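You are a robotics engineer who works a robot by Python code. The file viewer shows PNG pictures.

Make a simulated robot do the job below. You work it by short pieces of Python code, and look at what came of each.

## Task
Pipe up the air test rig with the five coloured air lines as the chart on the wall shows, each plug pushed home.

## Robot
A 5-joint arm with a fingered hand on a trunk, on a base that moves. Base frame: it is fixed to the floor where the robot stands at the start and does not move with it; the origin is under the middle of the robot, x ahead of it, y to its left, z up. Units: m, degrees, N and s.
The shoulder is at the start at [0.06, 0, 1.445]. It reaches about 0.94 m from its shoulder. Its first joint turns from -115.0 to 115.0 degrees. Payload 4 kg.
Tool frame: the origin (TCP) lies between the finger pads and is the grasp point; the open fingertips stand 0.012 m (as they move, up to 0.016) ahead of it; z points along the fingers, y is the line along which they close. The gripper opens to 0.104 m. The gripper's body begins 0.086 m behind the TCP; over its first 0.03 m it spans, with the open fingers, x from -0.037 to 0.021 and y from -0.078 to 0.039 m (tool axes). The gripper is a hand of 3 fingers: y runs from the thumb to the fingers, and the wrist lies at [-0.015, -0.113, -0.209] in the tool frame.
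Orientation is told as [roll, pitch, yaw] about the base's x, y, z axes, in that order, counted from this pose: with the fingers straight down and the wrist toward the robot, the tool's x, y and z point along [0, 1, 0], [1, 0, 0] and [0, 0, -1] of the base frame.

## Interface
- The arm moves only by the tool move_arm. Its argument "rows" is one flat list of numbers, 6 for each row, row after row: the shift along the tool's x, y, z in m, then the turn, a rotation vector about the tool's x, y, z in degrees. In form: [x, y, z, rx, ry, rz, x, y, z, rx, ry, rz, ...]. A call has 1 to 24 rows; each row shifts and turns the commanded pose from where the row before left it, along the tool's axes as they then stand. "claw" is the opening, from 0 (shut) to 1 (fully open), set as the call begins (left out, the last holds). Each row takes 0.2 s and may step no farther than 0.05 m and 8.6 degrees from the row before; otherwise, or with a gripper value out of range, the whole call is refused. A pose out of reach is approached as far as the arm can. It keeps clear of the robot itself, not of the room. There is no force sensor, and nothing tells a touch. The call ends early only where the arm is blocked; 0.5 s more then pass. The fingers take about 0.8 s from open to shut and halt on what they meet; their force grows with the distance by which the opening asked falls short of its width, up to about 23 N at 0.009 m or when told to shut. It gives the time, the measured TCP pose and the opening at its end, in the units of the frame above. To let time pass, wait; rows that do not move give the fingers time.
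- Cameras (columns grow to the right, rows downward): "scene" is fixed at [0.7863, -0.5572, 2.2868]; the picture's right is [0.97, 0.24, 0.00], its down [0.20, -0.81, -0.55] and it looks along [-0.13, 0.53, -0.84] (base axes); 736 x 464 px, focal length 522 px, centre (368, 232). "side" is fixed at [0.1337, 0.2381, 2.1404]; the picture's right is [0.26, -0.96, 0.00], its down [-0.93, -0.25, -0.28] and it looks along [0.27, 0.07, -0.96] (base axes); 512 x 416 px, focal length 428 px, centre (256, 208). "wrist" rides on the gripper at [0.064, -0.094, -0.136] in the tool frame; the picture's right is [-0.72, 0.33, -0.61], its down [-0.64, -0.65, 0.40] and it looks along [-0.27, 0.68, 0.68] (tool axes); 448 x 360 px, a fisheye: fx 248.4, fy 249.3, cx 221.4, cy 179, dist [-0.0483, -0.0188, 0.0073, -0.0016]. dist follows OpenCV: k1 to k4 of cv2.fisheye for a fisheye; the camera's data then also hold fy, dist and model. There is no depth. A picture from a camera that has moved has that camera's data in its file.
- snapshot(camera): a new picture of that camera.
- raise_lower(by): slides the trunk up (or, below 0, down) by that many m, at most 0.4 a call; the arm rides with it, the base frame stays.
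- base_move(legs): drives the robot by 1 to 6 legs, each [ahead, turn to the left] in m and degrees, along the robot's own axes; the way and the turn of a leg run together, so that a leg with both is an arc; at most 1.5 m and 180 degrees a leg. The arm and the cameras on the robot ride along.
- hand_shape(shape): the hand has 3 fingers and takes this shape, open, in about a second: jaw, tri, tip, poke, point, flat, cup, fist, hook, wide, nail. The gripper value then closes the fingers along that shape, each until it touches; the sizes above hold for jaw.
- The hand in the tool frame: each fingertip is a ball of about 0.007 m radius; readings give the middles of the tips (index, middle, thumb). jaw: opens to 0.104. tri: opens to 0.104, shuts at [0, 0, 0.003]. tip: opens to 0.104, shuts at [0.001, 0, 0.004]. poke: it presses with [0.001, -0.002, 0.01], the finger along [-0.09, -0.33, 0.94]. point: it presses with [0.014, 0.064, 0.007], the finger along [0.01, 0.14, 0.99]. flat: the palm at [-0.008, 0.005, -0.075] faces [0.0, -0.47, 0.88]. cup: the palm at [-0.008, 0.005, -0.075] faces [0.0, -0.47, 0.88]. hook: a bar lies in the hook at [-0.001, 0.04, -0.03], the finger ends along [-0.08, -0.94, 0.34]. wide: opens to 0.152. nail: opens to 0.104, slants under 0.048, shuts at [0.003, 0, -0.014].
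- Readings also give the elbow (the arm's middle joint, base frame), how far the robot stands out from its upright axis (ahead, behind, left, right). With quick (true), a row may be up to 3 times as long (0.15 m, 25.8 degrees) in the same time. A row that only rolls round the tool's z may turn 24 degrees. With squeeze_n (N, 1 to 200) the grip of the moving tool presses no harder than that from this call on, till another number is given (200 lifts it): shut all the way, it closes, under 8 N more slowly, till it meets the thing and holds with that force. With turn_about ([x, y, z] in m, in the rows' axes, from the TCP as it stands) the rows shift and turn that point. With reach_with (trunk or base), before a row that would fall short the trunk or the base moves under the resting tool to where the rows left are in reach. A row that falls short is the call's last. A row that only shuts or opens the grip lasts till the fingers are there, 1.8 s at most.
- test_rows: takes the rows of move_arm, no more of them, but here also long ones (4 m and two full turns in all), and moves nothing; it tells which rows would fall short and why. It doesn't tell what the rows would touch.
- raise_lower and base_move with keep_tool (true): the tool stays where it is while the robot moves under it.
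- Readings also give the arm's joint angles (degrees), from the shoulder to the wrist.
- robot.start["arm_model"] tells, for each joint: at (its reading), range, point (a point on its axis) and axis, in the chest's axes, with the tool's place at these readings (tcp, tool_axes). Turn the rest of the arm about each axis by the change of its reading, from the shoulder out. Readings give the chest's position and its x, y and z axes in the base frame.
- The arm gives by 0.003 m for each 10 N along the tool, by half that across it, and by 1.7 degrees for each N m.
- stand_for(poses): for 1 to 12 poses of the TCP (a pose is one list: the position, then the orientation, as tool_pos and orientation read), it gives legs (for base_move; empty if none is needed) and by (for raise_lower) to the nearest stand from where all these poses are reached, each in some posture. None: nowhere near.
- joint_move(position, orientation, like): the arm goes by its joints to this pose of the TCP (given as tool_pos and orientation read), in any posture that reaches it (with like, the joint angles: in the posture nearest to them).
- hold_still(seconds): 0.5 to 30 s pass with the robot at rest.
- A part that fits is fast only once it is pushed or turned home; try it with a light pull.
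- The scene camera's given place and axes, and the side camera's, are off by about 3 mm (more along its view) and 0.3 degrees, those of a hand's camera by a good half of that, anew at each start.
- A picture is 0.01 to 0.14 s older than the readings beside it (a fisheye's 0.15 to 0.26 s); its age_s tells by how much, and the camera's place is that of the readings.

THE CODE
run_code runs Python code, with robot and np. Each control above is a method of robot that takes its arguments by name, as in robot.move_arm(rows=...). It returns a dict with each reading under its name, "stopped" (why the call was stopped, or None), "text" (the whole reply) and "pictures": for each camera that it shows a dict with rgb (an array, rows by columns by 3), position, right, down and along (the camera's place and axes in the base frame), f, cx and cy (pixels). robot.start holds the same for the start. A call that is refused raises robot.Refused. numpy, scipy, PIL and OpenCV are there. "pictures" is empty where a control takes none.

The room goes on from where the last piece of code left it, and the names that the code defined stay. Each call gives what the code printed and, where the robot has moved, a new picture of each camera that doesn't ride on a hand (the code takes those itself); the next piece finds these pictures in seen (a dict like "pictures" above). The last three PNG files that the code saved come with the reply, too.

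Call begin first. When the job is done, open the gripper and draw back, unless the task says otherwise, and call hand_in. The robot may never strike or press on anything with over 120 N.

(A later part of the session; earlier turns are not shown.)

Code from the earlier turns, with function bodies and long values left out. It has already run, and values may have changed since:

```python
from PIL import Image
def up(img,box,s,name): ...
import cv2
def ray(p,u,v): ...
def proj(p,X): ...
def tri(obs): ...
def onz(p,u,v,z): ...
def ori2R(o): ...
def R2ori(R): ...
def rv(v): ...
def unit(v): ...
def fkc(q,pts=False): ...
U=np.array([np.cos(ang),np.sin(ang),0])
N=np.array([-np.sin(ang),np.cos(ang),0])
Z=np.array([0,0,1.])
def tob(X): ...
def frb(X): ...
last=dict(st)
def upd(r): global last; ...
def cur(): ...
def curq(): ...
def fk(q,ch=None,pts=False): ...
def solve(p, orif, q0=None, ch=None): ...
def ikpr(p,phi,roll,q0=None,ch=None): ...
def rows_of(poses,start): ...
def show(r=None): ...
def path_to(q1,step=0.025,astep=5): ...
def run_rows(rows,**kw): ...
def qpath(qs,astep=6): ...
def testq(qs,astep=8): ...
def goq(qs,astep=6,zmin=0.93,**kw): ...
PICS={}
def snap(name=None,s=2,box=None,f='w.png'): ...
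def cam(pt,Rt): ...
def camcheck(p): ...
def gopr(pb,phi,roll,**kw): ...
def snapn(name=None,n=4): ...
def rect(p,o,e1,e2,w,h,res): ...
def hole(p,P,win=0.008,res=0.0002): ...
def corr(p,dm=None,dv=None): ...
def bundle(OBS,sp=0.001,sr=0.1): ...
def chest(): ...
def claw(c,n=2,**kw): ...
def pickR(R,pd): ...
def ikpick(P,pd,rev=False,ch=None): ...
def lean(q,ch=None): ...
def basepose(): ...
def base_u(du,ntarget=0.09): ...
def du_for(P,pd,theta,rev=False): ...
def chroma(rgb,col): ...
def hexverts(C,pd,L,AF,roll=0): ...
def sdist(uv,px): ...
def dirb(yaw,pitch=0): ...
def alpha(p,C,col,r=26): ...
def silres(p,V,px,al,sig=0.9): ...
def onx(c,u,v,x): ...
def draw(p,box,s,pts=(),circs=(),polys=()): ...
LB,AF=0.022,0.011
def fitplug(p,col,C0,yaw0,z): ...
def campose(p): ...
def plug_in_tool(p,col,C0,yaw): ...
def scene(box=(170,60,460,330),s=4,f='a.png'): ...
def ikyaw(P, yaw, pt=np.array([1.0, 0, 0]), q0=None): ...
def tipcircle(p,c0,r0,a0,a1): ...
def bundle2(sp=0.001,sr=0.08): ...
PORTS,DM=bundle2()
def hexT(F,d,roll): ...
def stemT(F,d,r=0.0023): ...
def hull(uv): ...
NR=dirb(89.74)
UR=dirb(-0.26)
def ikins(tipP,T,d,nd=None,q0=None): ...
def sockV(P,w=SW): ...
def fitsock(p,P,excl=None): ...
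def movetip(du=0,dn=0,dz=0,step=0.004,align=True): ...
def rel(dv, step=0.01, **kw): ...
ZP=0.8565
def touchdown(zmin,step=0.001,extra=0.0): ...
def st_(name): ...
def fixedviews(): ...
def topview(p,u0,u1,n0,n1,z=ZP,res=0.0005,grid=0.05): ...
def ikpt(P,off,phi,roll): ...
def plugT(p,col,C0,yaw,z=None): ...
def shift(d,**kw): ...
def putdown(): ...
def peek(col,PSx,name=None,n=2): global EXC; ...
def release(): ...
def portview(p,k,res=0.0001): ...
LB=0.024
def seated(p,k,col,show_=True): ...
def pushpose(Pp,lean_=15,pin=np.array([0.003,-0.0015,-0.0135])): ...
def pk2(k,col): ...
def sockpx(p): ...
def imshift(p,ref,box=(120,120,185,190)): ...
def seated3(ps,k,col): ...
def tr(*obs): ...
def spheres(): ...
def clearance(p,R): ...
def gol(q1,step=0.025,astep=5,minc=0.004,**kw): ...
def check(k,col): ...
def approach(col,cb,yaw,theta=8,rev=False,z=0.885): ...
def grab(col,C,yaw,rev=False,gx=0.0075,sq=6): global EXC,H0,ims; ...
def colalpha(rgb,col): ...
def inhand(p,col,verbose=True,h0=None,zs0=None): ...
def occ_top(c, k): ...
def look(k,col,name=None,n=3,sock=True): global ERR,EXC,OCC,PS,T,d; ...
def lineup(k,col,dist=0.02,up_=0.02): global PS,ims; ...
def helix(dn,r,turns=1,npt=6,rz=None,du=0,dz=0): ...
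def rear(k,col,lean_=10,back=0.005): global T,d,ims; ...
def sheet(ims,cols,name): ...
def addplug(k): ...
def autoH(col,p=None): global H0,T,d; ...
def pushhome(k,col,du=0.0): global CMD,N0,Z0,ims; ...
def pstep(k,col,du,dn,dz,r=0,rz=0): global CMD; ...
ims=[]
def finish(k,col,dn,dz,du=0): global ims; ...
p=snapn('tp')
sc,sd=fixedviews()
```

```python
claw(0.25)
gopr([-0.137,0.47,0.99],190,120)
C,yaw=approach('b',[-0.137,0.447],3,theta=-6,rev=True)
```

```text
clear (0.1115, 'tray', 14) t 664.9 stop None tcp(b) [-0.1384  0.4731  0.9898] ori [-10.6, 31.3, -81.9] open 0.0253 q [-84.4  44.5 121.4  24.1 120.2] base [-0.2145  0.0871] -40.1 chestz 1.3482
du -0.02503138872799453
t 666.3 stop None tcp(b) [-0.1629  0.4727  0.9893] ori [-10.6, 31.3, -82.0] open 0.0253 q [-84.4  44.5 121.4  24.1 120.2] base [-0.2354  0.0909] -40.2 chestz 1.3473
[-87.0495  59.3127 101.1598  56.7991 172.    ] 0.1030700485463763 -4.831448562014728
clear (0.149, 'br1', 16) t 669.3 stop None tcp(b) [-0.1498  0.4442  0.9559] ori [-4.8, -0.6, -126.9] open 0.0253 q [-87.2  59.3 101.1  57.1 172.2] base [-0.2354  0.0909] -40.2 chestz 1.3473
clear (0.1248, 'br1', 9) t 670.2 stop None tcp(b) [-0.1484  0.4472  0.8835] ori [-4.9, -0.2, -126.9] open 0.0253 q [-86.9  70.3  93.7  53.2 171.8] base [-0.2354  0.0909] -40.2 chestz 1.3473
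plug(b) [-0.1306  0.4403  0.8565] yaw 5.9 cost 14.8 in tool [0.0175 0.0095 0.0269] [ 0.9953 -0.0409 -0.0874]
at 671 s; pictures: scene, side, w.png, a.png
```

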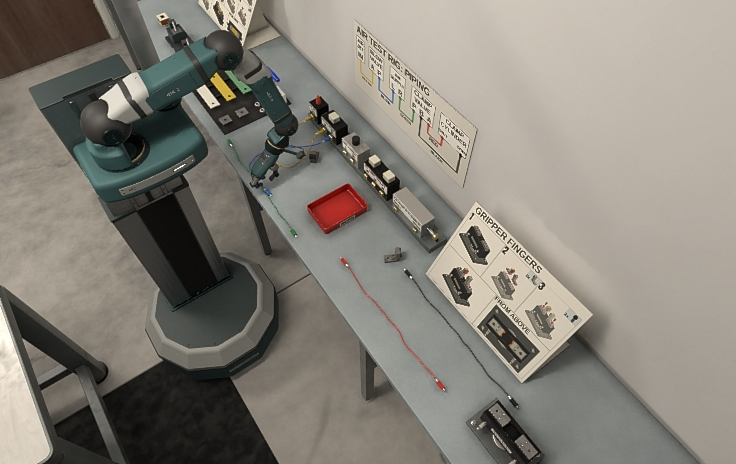

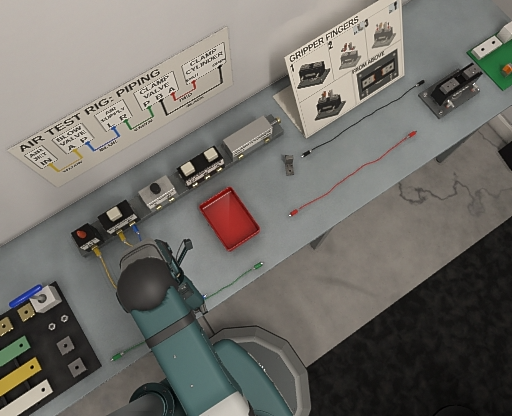

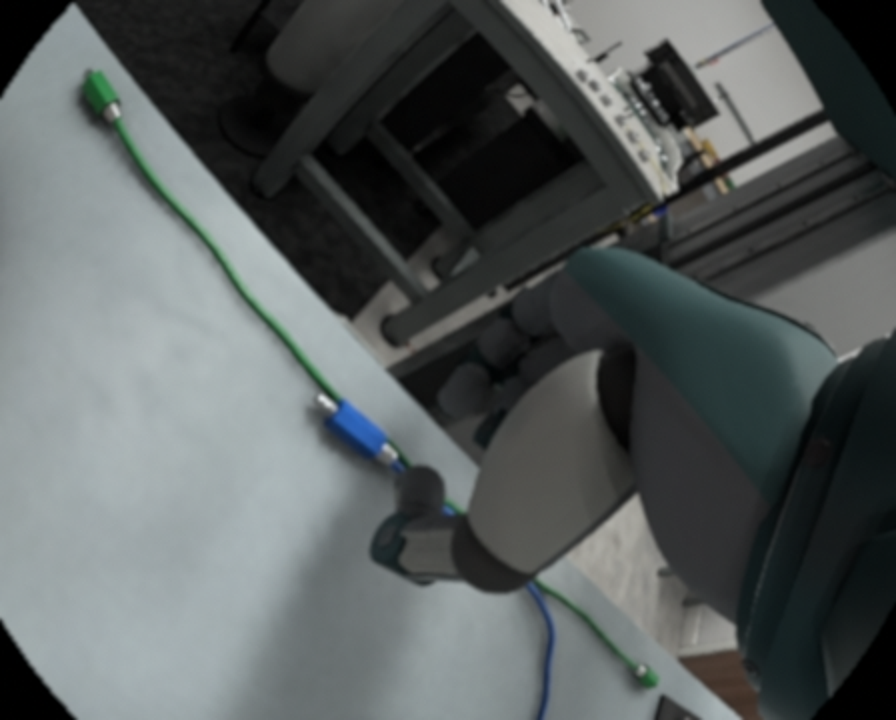

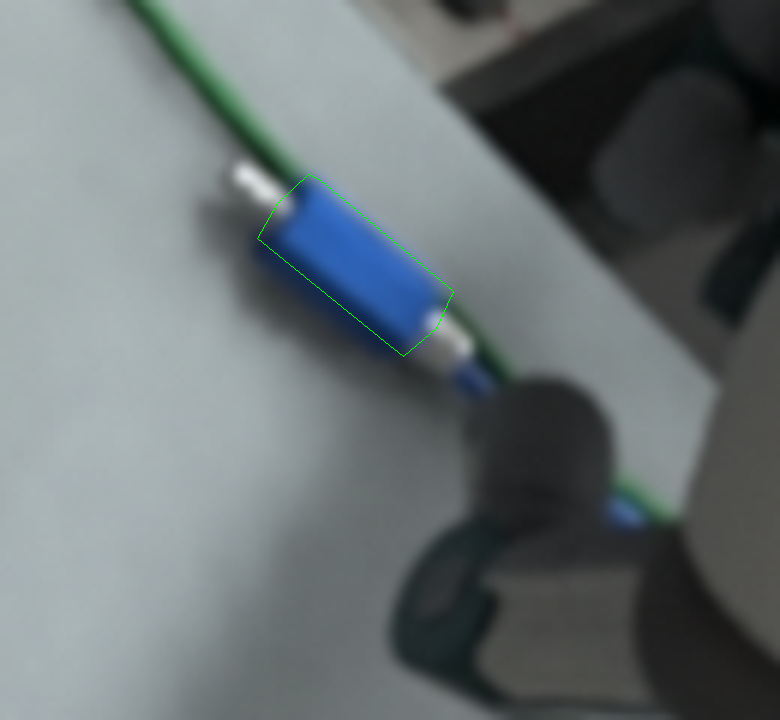

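```python
C=frb([-0.1306,0.4415,ZP]); yaw=5.0
du=du_for(C,dirb(yaw),-6.5,True); print(du)
shift(0.03*Z)
if abs(du)>0.01: base_u(du)
G=np.array([0.0065,-0.001,-0.0125]); pd=dirb(yaw)
q,e=ikpick(C,pd,True); R=fk(q)[1]; P=C-R@G+0.003*N; P[2]=0.868
q,e=ikpick(P,pd,True); print(q,e,lean(q)); gol(ikpick(P+0.02*Z,pd,True)[0]); gol(q,step=0.01)
P[2]=0.8495; gol(ikpick(P,pd,True)[0],step=0.008); upd(robot.hold_still(seconds=0.5))
ims=[]; p=snapn('n0'); C2,yw,t,im=plugT(p,'b',C,yaw); ims.append(im); print(last['fingertips'])
sheet(ims,2,'a.png')
```

```text
0.015708635462383578
t 673.3 stop None tcp(b) [-0.1326  0.4477  0.9148] ori [-5.5, -0.1, -126.4] open 0.0253 q [-86.8  65.6  97.   54.5 171. ] base [-0.2247  0.0882] -40.1 chestz 1.3477
[-87.7156  72.7367  92.4855  52.1122 171.1233] 5.391813330802333e-10 -5.3663595136560405
clear (0.129, 'tray', 10) t 674.3 stop None tcp(b) [-0.1386  0.4414  0.8877] ori [-5.3, -0.4, -125.6] open 0.0253 q [-87.8  69.5  95.2  52.6 171.2] base [-0.2247  0.0882] -40.1 chestz 1.3477
clear (0.112, 'tray', 10) t 675.2 stop None tcp(b) [-0.1374  0.4431  0.8673] ori [-5.5, -0.3, -125.6] open 0.0253 q [-87.6  72.7  92.4  52.2 171. ] base [-0.2247  0.0882] -40.1 chestz 1.3477
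clear (0.098, 'tray', 10) t 676.2 stop None tcp(b) [-0.1376  0.4433  0.8495] ori [-5.4, -0.3, -125.5] open 0.0253 q [-87.7  75.5  90.2  51.7 171.1] base [-0.2247  0.0882] -40.1 chestz 1.3477
plug(b) [-0.1297  0.4416  0.8565] yaw 4.2 cost 24.5 in tool [ 0.0056  0.0031 -0.0072] [ 0.9953  0.0107 -0.0964]
[[0.0021, 0.0194, -0.0135], [-0.009, -0.003, -0.0466], [0.0017, -0.0211, -0.0148]]
at 677 s; pictures: scene, side, a.png
```

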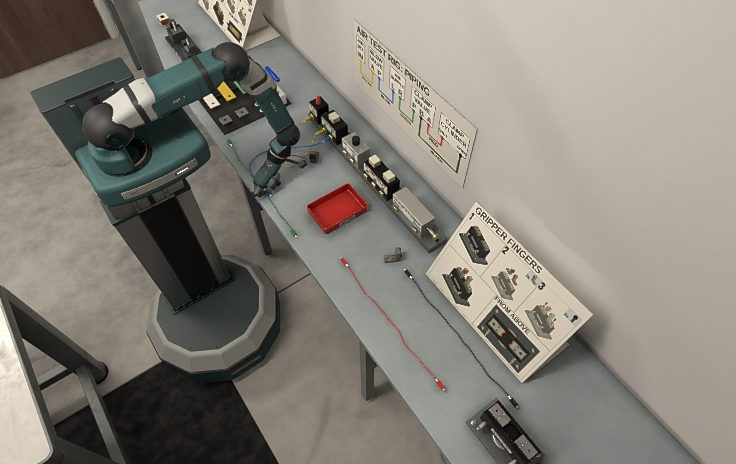

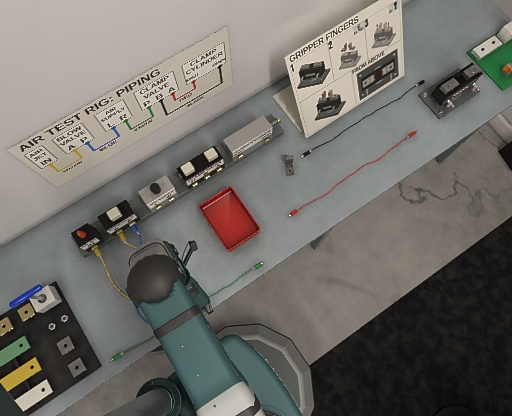

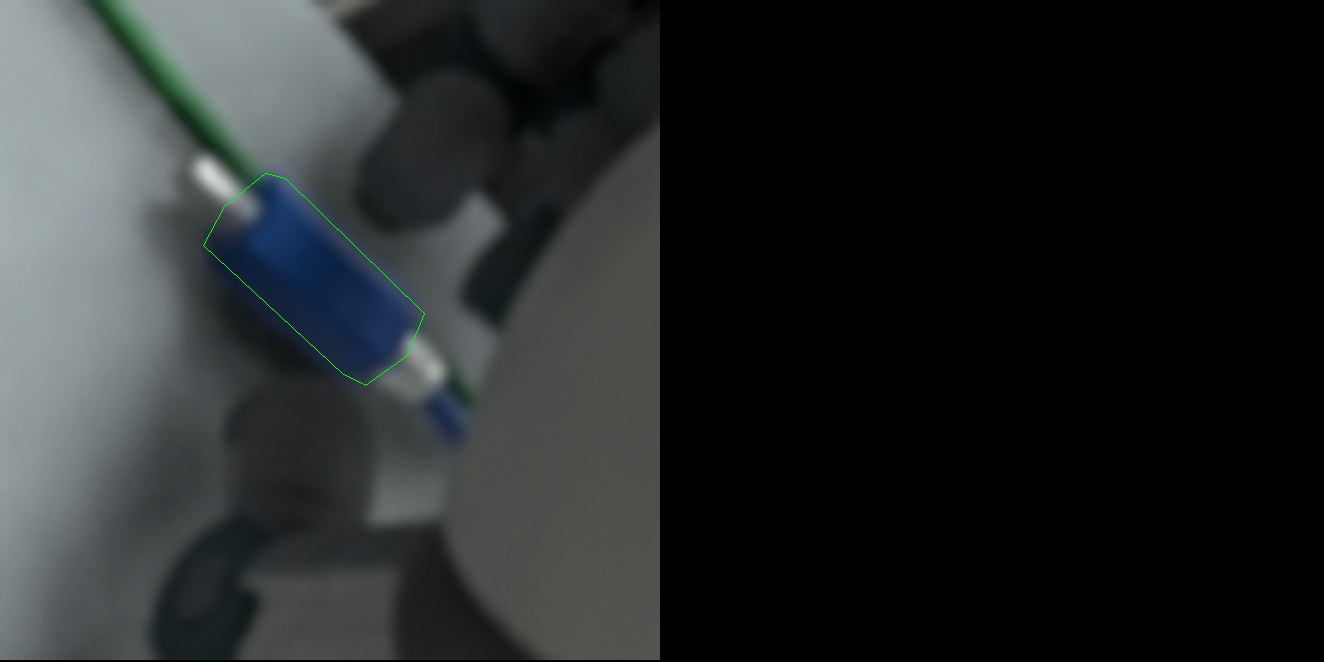

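```python
ims=[]
shift(-0.0012*Z)
for i in range(3):
    shift(0.009*N,step=0.003); upd(robot.hold_still(seconds=0.5)); p=snapn('n1',2); ims.append(draw(p,(160,170,270,280),5)); print(last['fingertips'],tob(cur()[0]))
sheet(ims,3,'a.png')
```

```text
[[0.0021, 0.0194, -0.0135], [-0.009, -0.003, -0.0466], [0.0017, -0.0211, -0.0148]] [-0.1384  0.4513  0.8498]
[[0.0021, 0.0194, -0.0135], [-0.009, -0.003, -0.0466], [0.0017, -0.0211, -0.0148]] [-0.1371  0.4619  0.8493]
[[0.0021, 0.0194, -0.0135], [-0.009, -0.003, -0.0466], [0.0017, -0.0211, -0.0148]] [-0.1389  0.4701  0.8498]
at 682 s; pictures: scene, side, a.png
```

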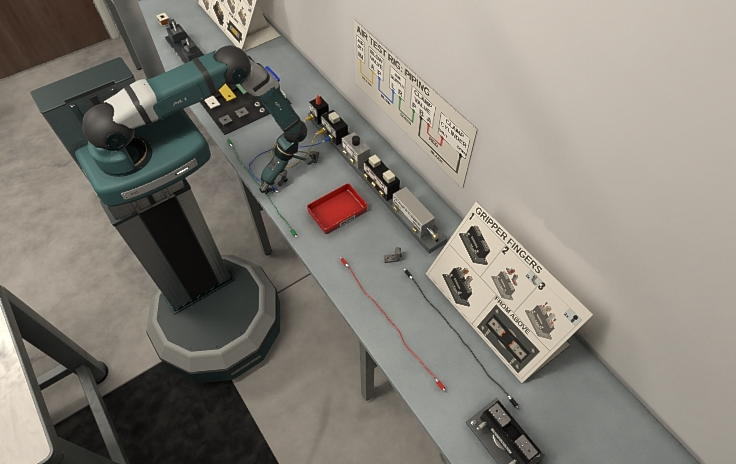

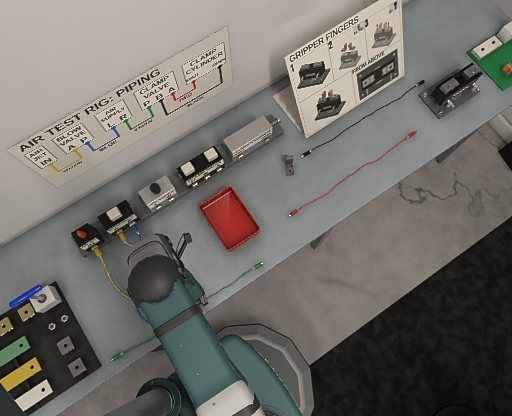

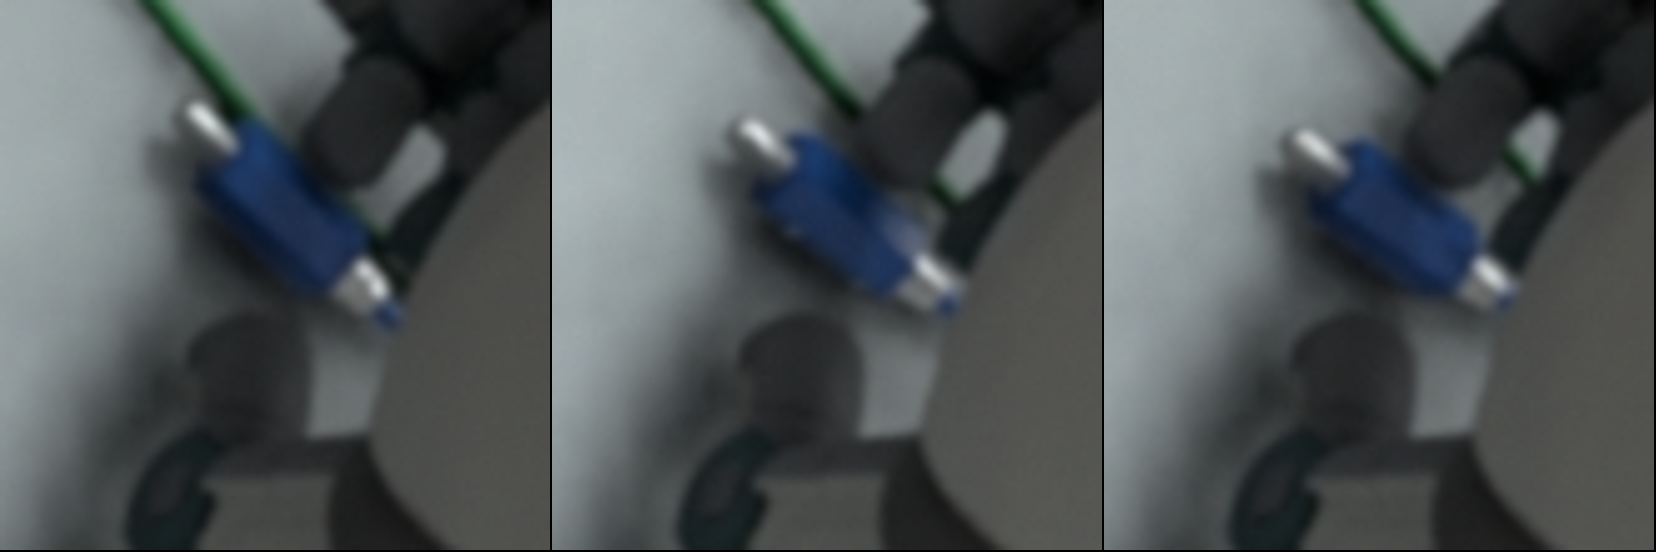

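```python
shift(-0.003*N+0.001*Z); shift(0.025*Z); shift(-0.008*U-0.008*N); upd(robot.hold_still(seconds=0.7))
p=snapn('n2'); C,yaw,t,im=plugT(p,'b',frb([-0.131,0.464,ZP]),20)
Image.fromarray(draw(p,(120,150,260,290),6,polys=[hull(proj(corr(p,DM),hexverts(C,dirb(yaw),LB,AF)))])).save('a.png')
for th in (-6,-9,-12): print(th,du_for(C,dirb(yaw),th,True))
```

```text
plug(b) [-0.128   0.4421  0.8565] yaw 7.6 cost 5.8 in tool [0.0173 0.019  0.0176] [ 0.9948 -0.019  -0.0999]
-6 0.02197366476270905
-9 0.0018134533520981974
-12 -0.0177846088033944
at 685 s; pictures: scene, side, a.png
```

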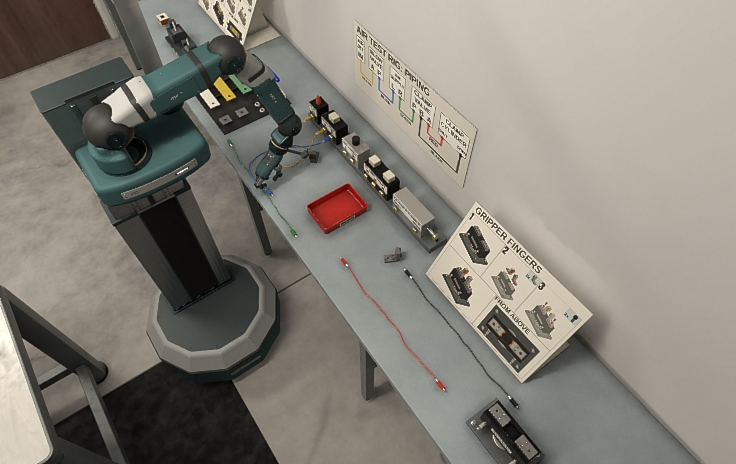

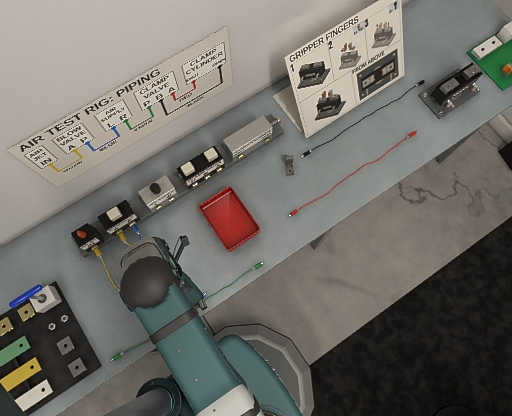

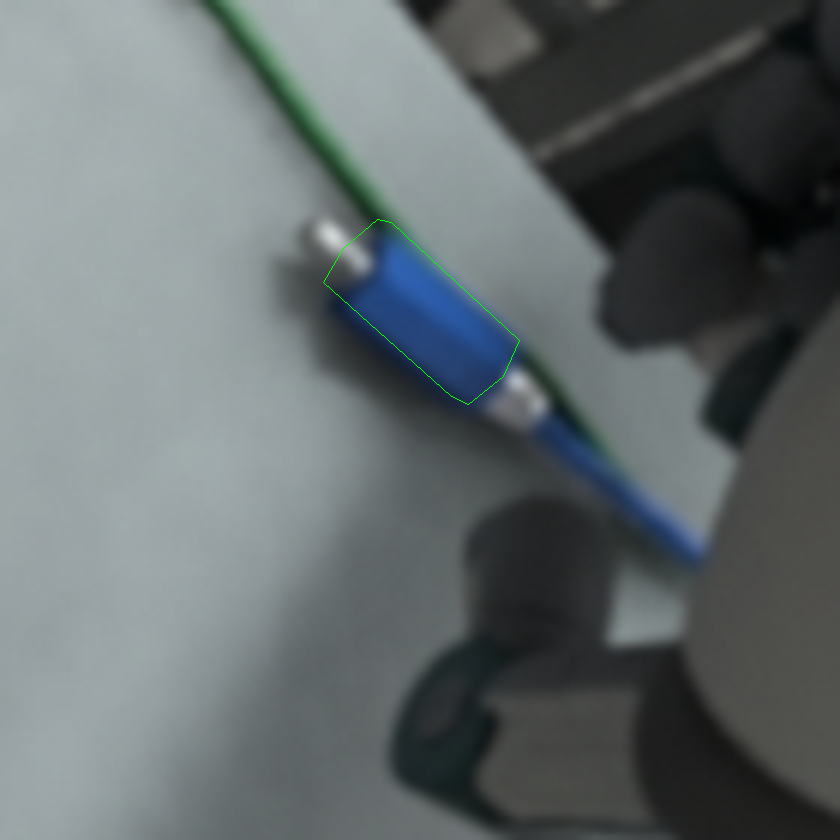

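```python
C=frb([-0.129,0.4425,ZP]); yaw=12.0; pd=dirb(yaw)
du=du_for(C,pd,-6.5,True); print(du)
shift(0.02*Z); base_u(du)
G=np.array([0.008,-0.001,-0.0125])
q,e=ikpick(C,pd,True); R=fk(q)[1]; P=C-R@G+0.003*N; P[2]=0.868
q,e=ikpick(P,pd,True); print(q,e,lean(q)); gol(ikpick(P+0.02*Z,pd,True)[0]); gol(q,step=0.01)
P[2]=0.8488; gol(ikpick(P,pd,True)[0],step=0.008); upd(robot.hold_still(seconds=0.5))
ims=[]; p=snapn('n0'); C2,yw,t,im=plugT(p,'b',C,6); ims.append(cv2.resize(im,(550,550))); print(last['fingertips'])
for i in range(2):
    shift(0.010*N,step=0.003); upd(robot.hold_still(seconds=0.5)); p=snapn('n1',2); C2,yw,t,im=plugT(p,'b',C2+0.007*N,10); ims.append(cv2.resize(im,(550,550))); print(last['fingertips'],tob(cur()[0]))
sheet(ims,3,'a.png')
```

```text
0.04410586574823516
t 687.6 stop None tcp(b) [-0.1034  0.4592  0.8954] ori [-5.5, -0.5, -123.9] open 0.0254 q [-89.1  69.6  92.1  55.8 170.8] base [-0.1794  0.0879] -40.3 chestz 1.3481
[-94.7937  72.7647  92.588   51.9837 171.0958] 2.158606554529098e-10 -5.383198317128333
clear (0.1243, 'br1', 9) t 688.5 stop None tcp(b) [-0.1375  0.4428  0.8901] ori [-5.3, -0.4, -118.4] open 0.0254 q [-94.9  69.4  95.2  52.8 171.3] base [-0.1794  0.0879] -40.3 chestz 1.3481
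clear (0.1165, 'br1', 10) t 689.5 stop None tcp(b) [-0.1365  0.4427  0.8661] ori [-5.4, -0.4, -118.5] open 0.0254 q [-94.7  72.9  92.3  52.1 171.1] base [-0.1794  0.0879] -40.3 chestz 1.3481
clear (0.1031, 'br1', 10) t 690.5 stop None tcp(b) [-0.138   0.4427  0.8481] ori [-5.3, -0.5, -118.4] open 0.0254 q [-95.   75.8  89.9  51.7 171.3] base [-0.1794  0.0879] -40.3 chestz 1.3481
plug(b) [-0.1311  0.443   0.8565] yaw 11.0 cost 22.6 in tool [ 0.0062  0.0022 -0.0083] [ 0.9956  0.0197 -0.0931]
[[0.0021, 0.0194, -0.0135], [-0.009, -0.003, -0.0466], [0.0017, -0.0211, -0.0148]]
plug(b) [-0.1314  0.4447  0.8565] yaw 10.2 cost 18.3 in tool [ 0.0046  0.0095 -0.0063] [ 0.995   0.0321 -0.0941]
[[0.0021, 0.0194, -0.0135], [-0.009, -0.003, -0.0466], [0.0017, -0.0211, -0.0148]] [-0.1385  0.4515  0.8503]
plug(b) [-0.1319  0.4565  0.8565] yaw 17.0 cost 15.3 in tool [ 0.0022  0.0089 -0.0074] [ 0.9915 -0.0885 -0.0953]
[[0.0021, 0.0194, -0.0135], [-0.009, -0.003, -0.0466], [0.0017, -0.0211, -0.0148]] [-0.138   0.4621  0.8496]
at 694 s; pictures: scene, side, a.png
```

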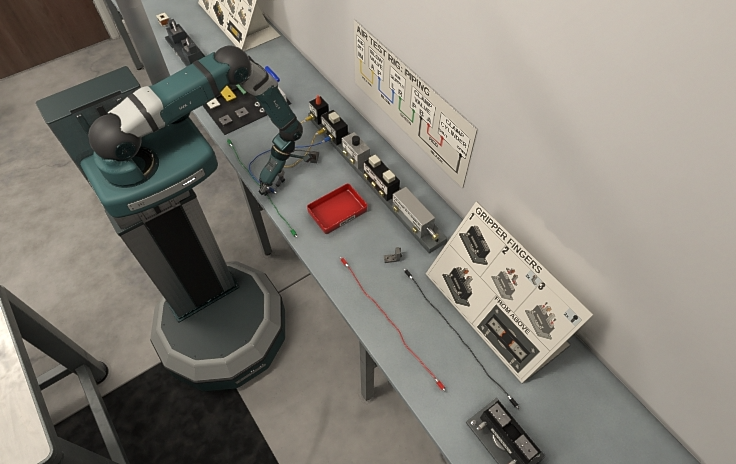

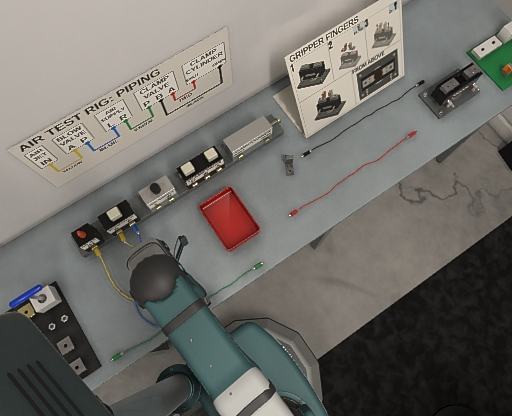

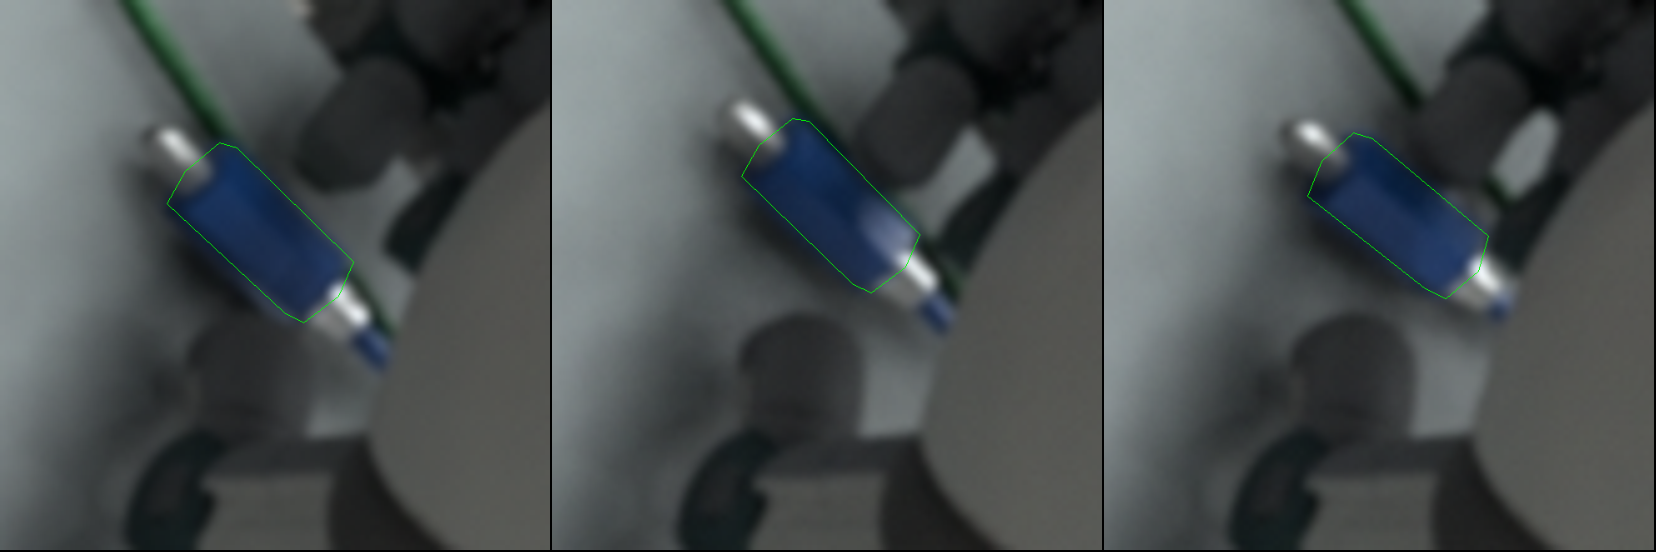

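```python
ims=[]
shift(-0.0045*pd+0.0015*N,step=0.002); upd(robot.hold_still(seconds=0.5)); p=snapn('n1',2); C2,yw,t,im=plugT(p,'b',C2,15); ims.append(cv2.resize(im,(550,550)))
shift(-0.003*Z,step=0.0015); touchdown(0.8415); upd(robot.hold_still(seconds=0.5))
p=snapn('n1',2); C2,yw,t,im=plugT(p,'b',C2,15); ims.append(cv2.resize(im,(550,550))); print(tob(cur()[0]))
sheet(ims,3,'a.png')
```

```text
plug(b) [-0.1325  0.4559  0.8565] yaw 16.0 cost 21.0 in tool [ 0.0062  0.0083 -0.008 ] [ 0.9935 -0.0563 -0.0991]
0.8443 [False False False]; 0.8442 [False False False]; 0.8439 [False False False]; 0.8438 [False False False]; 0.8436 [False False False]; 0.8436 [False False  True]; [[0.0021, 0.0194, -0.0135], [-0.009, -0.003, -0.0466], [0.0002, -0.0206, -0.0147]]
plug(b) [-0.1333  0.459   0.8565] yaw 14.5 cost 26.2 in tool [ 0.0062  0.0073 -0.0132] [ 0.9948 -0.0292 -0.0979]
[-0.1439  0.4622  0.8436]
at 701 s; pictures: scene, side, a.png
```

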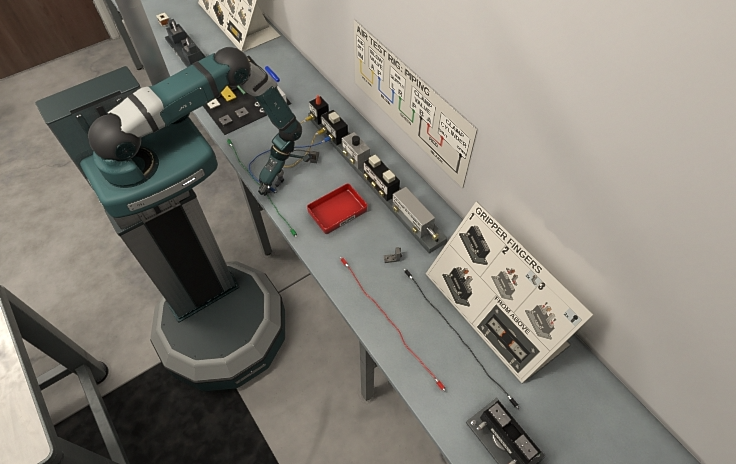

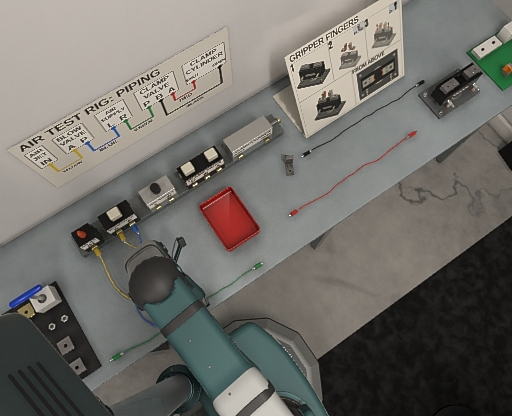

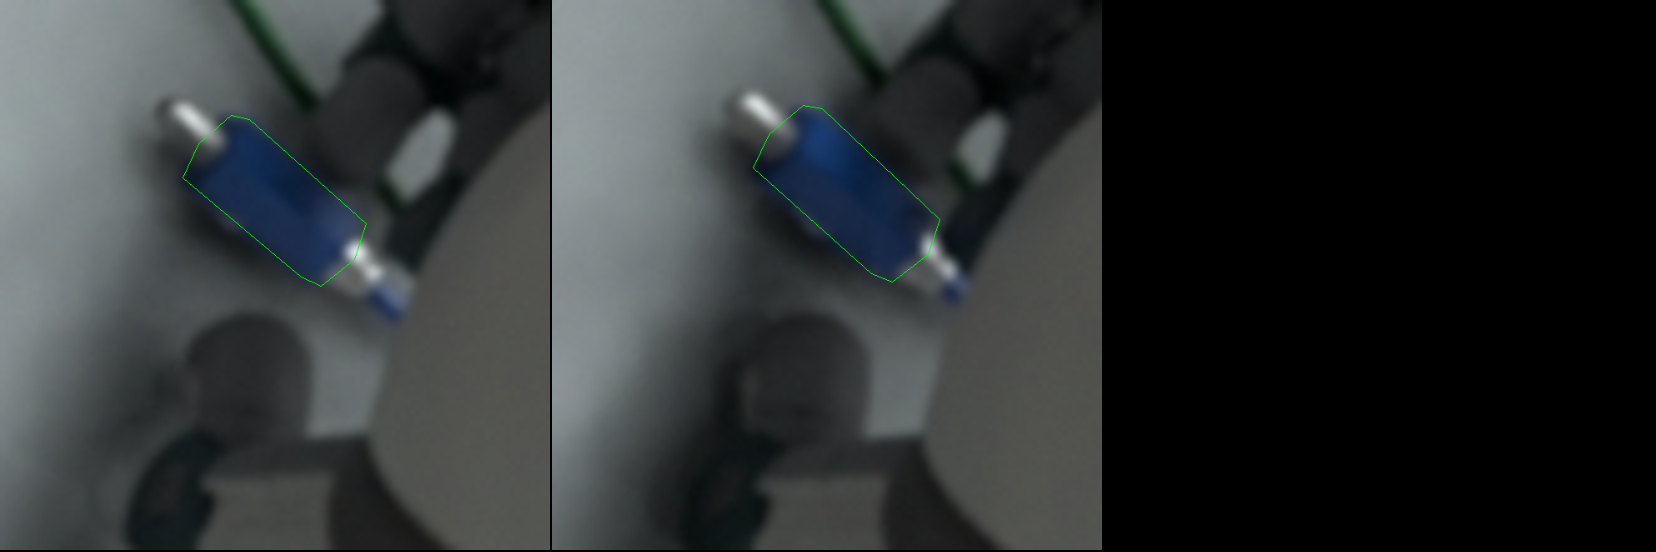

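```python
ims=[]
shift(0.002*Z)
claw(0.0,n=1,squeeze_n=6); st_('gr2')
shift(0.016*Z,step=0.008); st_('gr3')
claw(0.0,n=1,squeeze_n=7); shift(0.03*Z); st_('gr4')
H0=autoH('b'); T,d,im=inhand(snapn(),'b'); ims.append(cv2.resize(im,(540,540)))
sheet(ims,2,'a.png')
```

```text
gr2 0.0096 [[0.0035, 0.0107, -0.0138], [-0.0089, -0.0031, -0.0538], [0.0032, -0.0131, -0.0155]] 0.8438
gr3 0.0094 [[0.0035, 0.0107, -0.0138], [-0.0088, -0.0029, -0.0578], [0.0032, -0.0131, -0.0155]] 0.8581
gr4 0.0089 [[0.0044, 0.01, -0.0143], [-0.0091, -0.0023, -0.058], [0.0032, -0.0131, -0.0155]] 0.8883
nn [0.0518 0.9973 0.0518] auto H0 -0.043
inhand x [ 0.0208 -0.0016 -0.015  -0.0532 -0.014  23.8803] tip [ 0.0313 -0.0031 -0.0154] h -0.043 cost 27.6
at 708 s; pictures: scene, side, a.png
```

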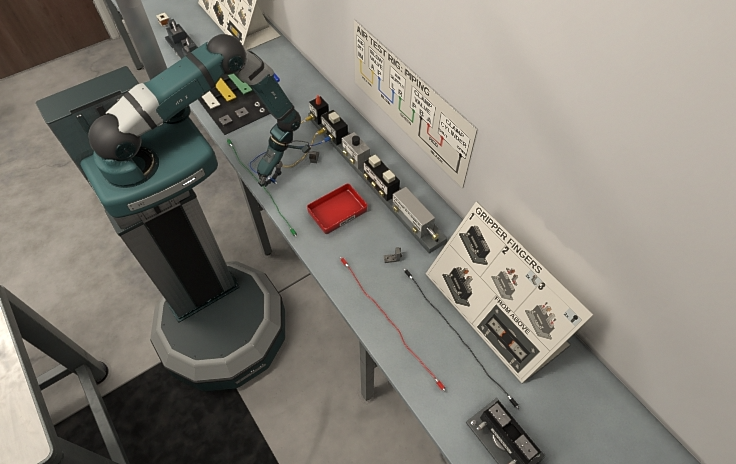

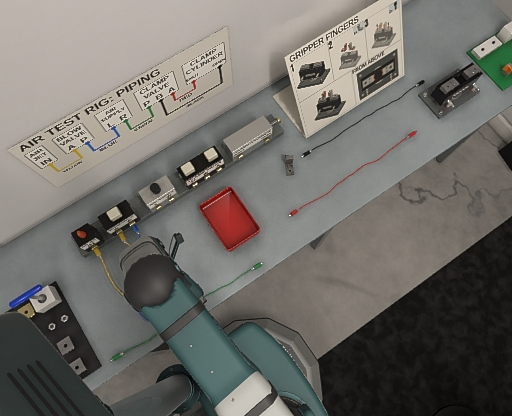

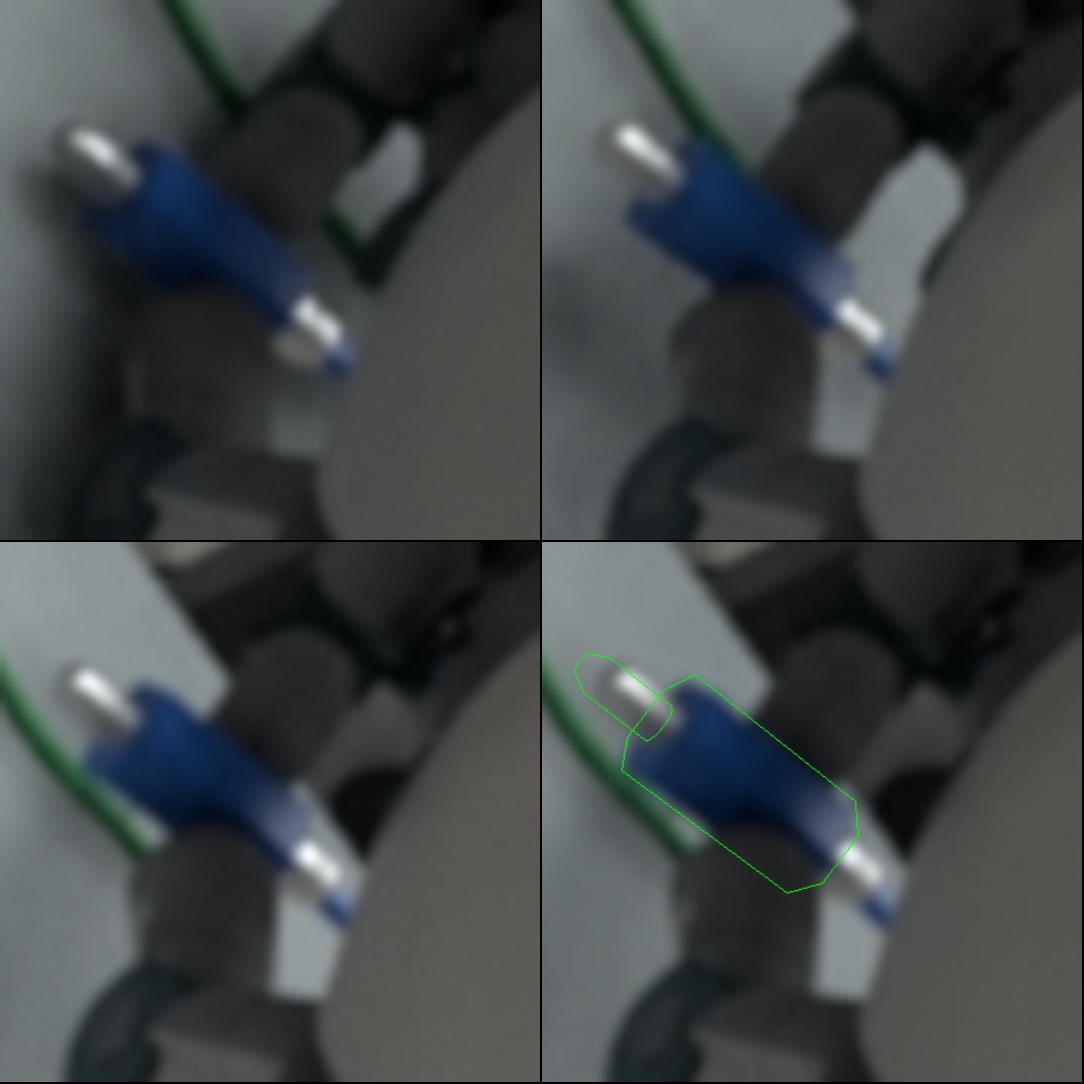

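```python
shift(0.04*Z+0.02*N,step=0.02)
q,e=ikyaw(frb([-0.12,0.52,0.96]),25); print(q,e); gol(q)
upd(robot.base_move(legs=[[0.06,0]],keep_tool=True)); show()
q,e=ikyaw(frb([-0.085,0.60,0.95]),65); print(q,e); gol(q)
q,e=ikyaw(frb([-0.092,0.655,0.93]),88); print(q,e); gol(q); upd(robot.hold_still(seconds=0.5))
H0=autoH('b'); T,d,im=inhand(snapn('ih'),'b'); Image.fromarray(im).save('b.png')
for dist in (0.016,0.0,-0.006):
    q=ikins(PORTS[3]-NR*dist,T,d); print(dist,q,q[1:4].sum(),clearance(*fk(q)))
```

```text
[-90.1892  49.6227 119.5805  10.7968 155.2878] 7.216449660063518e-14
clear (0.1101, 'br1', 16) t 710.9 stop None tcp(b) [-0.1203  0.5197  0.961 ] ori [-0.4, 36.3, -105.7] open 0.0088 q [-90.2  49.4 119.3  11.7 155.3] base [-0.1794  0.0879] -40.3 chestz 1.3481
t 712.7 stop None tcp(b) [-0.1203  0.5192  0.962 ] ori [-0.3, 36.2, -105.6] open 0.0082 q [-99.1  49.7 118.5  12.4 164.3] base [-0.1164  0.0878] -40.3 chestz 1.3476
[-90.2159  57.1629 100.4079  22.4292 115.3226] 1.4388490399142029e-11
clear (0.0702, 'tray', 14) t 715.4 stop None tcp(b) [-0.0844  0.598   0.9492] ori [-0.6, 36.8, -65.7] open 0.0082 q [-90.1  57.2 100.4  22.6 115.3] base [-0.1167  0.0878] -40.3 chestz 1.3476
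[-89.9072  66.3682  81.9991  31.6327  92.0161] 3.7883296499785504e-11
clear (0.0568, 'tray', 14) t 717.3 stop None tcp(b) [-0.0923  0.6579  0.9295] ori [-0.1, 37.0, -42.2] open 0.0085 q [-90.1  66.3  81.8  31.5  92.1] base [-0.1167  0.0878] -40.3 chestz 1.3476
nn [0.0349 0.9956 0.0873] auto H0 -0.086
inhand x [ 0.0211 -0.0014 -0.0144 -0.0328 -0.0833 20.4795] tip [ 0.0316 -0.0024 -0.0168] h -0.086 cost 19.9
0.016 [-90.447   77.7285  63.1555  44.0521  89.4477] 184.93608937482804 (0.024, 's4', 3)
0.0 [-90.4248  80.375   57.0503  47.5107  89.4254] 184.93606165342374 (0.0109, 's4', 3)
-0.006 [-90.4168  81.4846  54.5419  48.9096  89.4174] 184.9360518242223 (0.0072, 's4', 3)
at 718 s; pictures: scene, side, b.png
```

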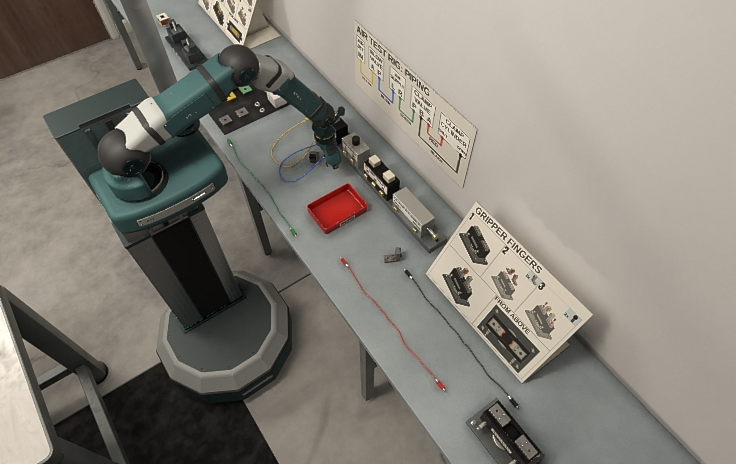

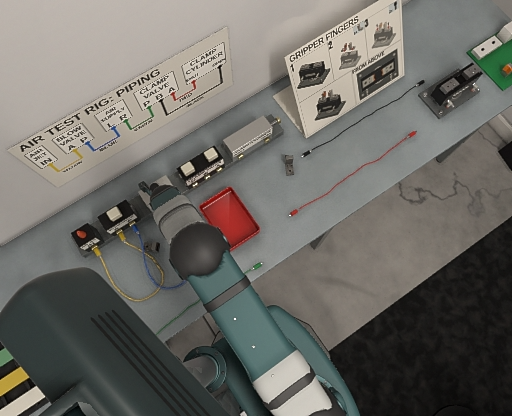

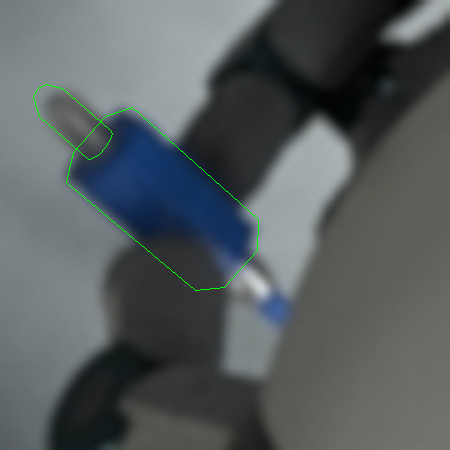

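```python
H0=-0.05; T,d,im=inhand(snapn('ih'),'b')
lineup(3,'b',dist=0.02,up_=0.015)
ims.append(look(3,'b'))
sheet(ims,3,'a.png')
```

```text
inhand x [ 0.021  -0.0014 -0.0144 -0.0094 -0.0556 20.9847] tip [ 0.0315 -0.0017 -0.016 ] h -0.050 cost 20.1
clear (0.0337, 's4', 14) t 718.8 stop None tcp(b) [-0.0976  0.6794  0.9068] ori [-4.4, 37.0, -41.6] open 0.0085 q [-90.4  74.   68.6  40.5  89.1] base [-0.1167  0.0878] -40.3 chestz 1.3476
clear (0.0283, 's4', 3) t 719.6 stop None tcp(b) [-0.0953  0.6756  0.8934] ori [-4.2, 37.0, -41.7] open 0.0085 q [-90.3  75.8  67.7  39.6  89. ] base [-0.1167  0.0878] -40.3 chestz 1.3476
sock [ 0.7 -0.1 16.5] ERR [  0.9 -20.5   0.6] yaw,pitch [ 0.2 -0.5] T [ 31.2  -1.6 -15.9] tcp [-94.9 677.3 893. ] ft [  4.4  10.  -14.3   3.6 -12.8 -16.3]
sock [-0.   0.6 16.5] ERR [ -0.8 -20.4  -0.1] yaw,pitch [ 0.  -0.5] T [ 31.1  -2.2 -15.7] tcp [-96.7 678.2 892.2] ft [  4.4  10.  -14.3   3.3 -14.  -16. ]
sock [-0.   0.5 16.5] ERR [ -0.8 -20.4  -0. ] yaw,pitch [-0.1 -0.5] T [ 31.   -2.3 -15.8] tcp [-96.7 678.2 892.2] ft [  4.4  10.  -14.3   3.3 -14.  -16. ]
at 721 s; pictures: scene, side, a.png
```

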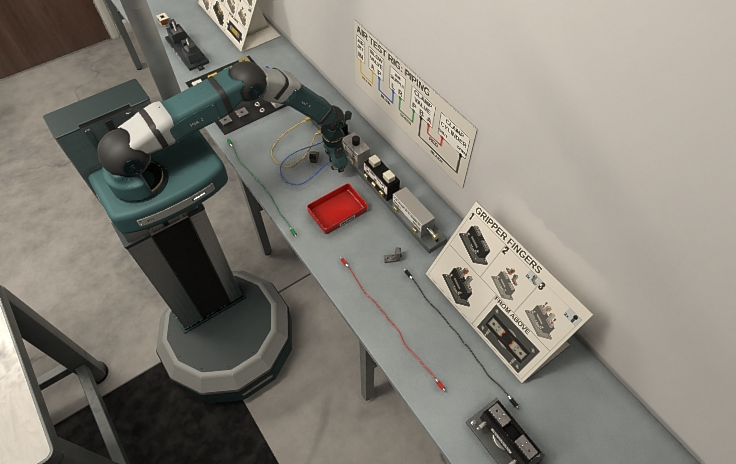

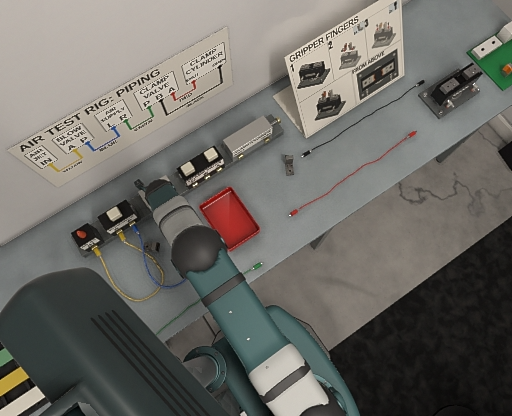

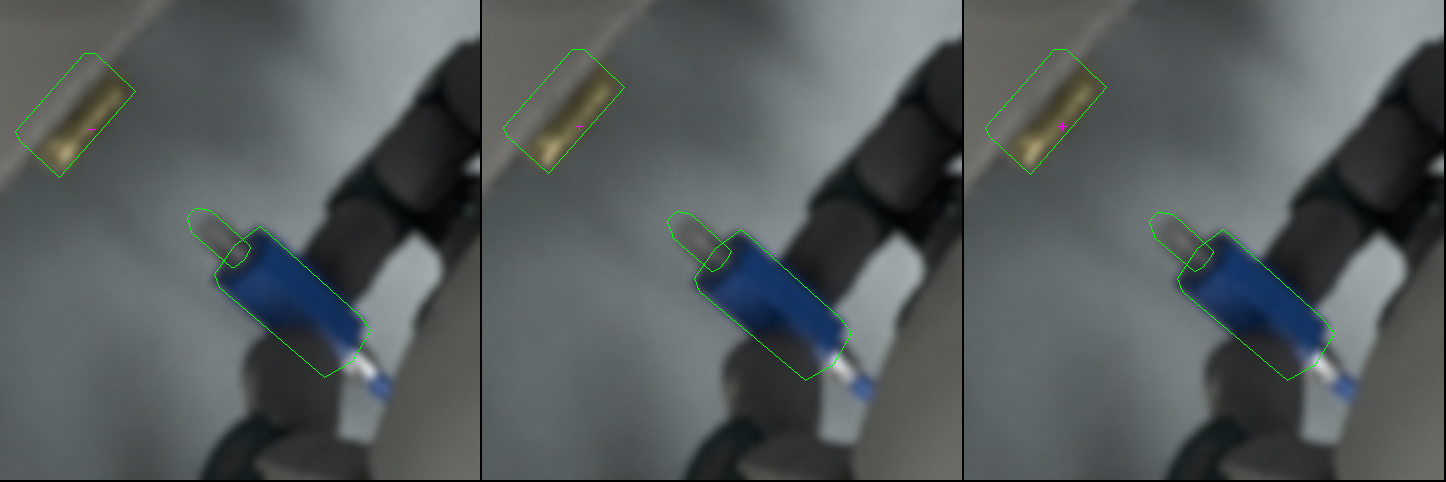

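```python
ims=[]
PS=PORTS[3]+UR*0.0002+NR*0.0003
movetip(0.0008,0.0165,0.001,align=False); ims.append(look(3,'b',sock=False))
movetip(-ERR[0],-ERR[1]-0.0005,0.001-ERR[2],align=False); ims.append(look(3,'b',sock=False))
movetip(0,0.002,0,align=False); ims.append(look(3,'b',sock=False))
movetip(0,0.002,0,align=False); ims.append(look(3,'b',sock=False))
sheet(ims,2,'a.png'); print(clearance(*cur()))
```

```text
sock [0. 0. 0.] ERR [ 1.  -7.   0.6] yaw,pitch [0.6 0.2] T [ 30.3  -2.  -15.7] tcp [-94.9 692.3 892.8] ft [  4.4  10.  -14.3   3.3 -14.  -16. ]
sock [0. 0. 0.] ERR [-0.1  0.6  0.1] yaw,pitch [ 0.4 -0. ] T [ 30.   -1.4 -15.5] tcp [-96.4 700.3 892.8] ft [  4.4  10.  -14.3   3.1 -12.6 -15. ]
sock [0. 0. 0.] ERR [ 0.5  0.9 -0.1] yaw,pitch [ 0.  -0.1] T [ 30.   -1.5 -15.7] tcp [-95.6 700.4 892. ] ft [  4.4  10.  -14.3   3.1 -12.6 -15. ]
sock [0. 0. 0.] ERR [-0.7  2.8  0.2] yaw,pitch [-4.4 -0.1] T [ 29.3  -2.8 -14.7] tcp [-95.2 703.1 893.2] ft [  4.2  10.6 -13.3   3.1 -12.6 -15. ]
(0.009, 's4', 3)
at 726 s; pictures: scene, side, a.png
```

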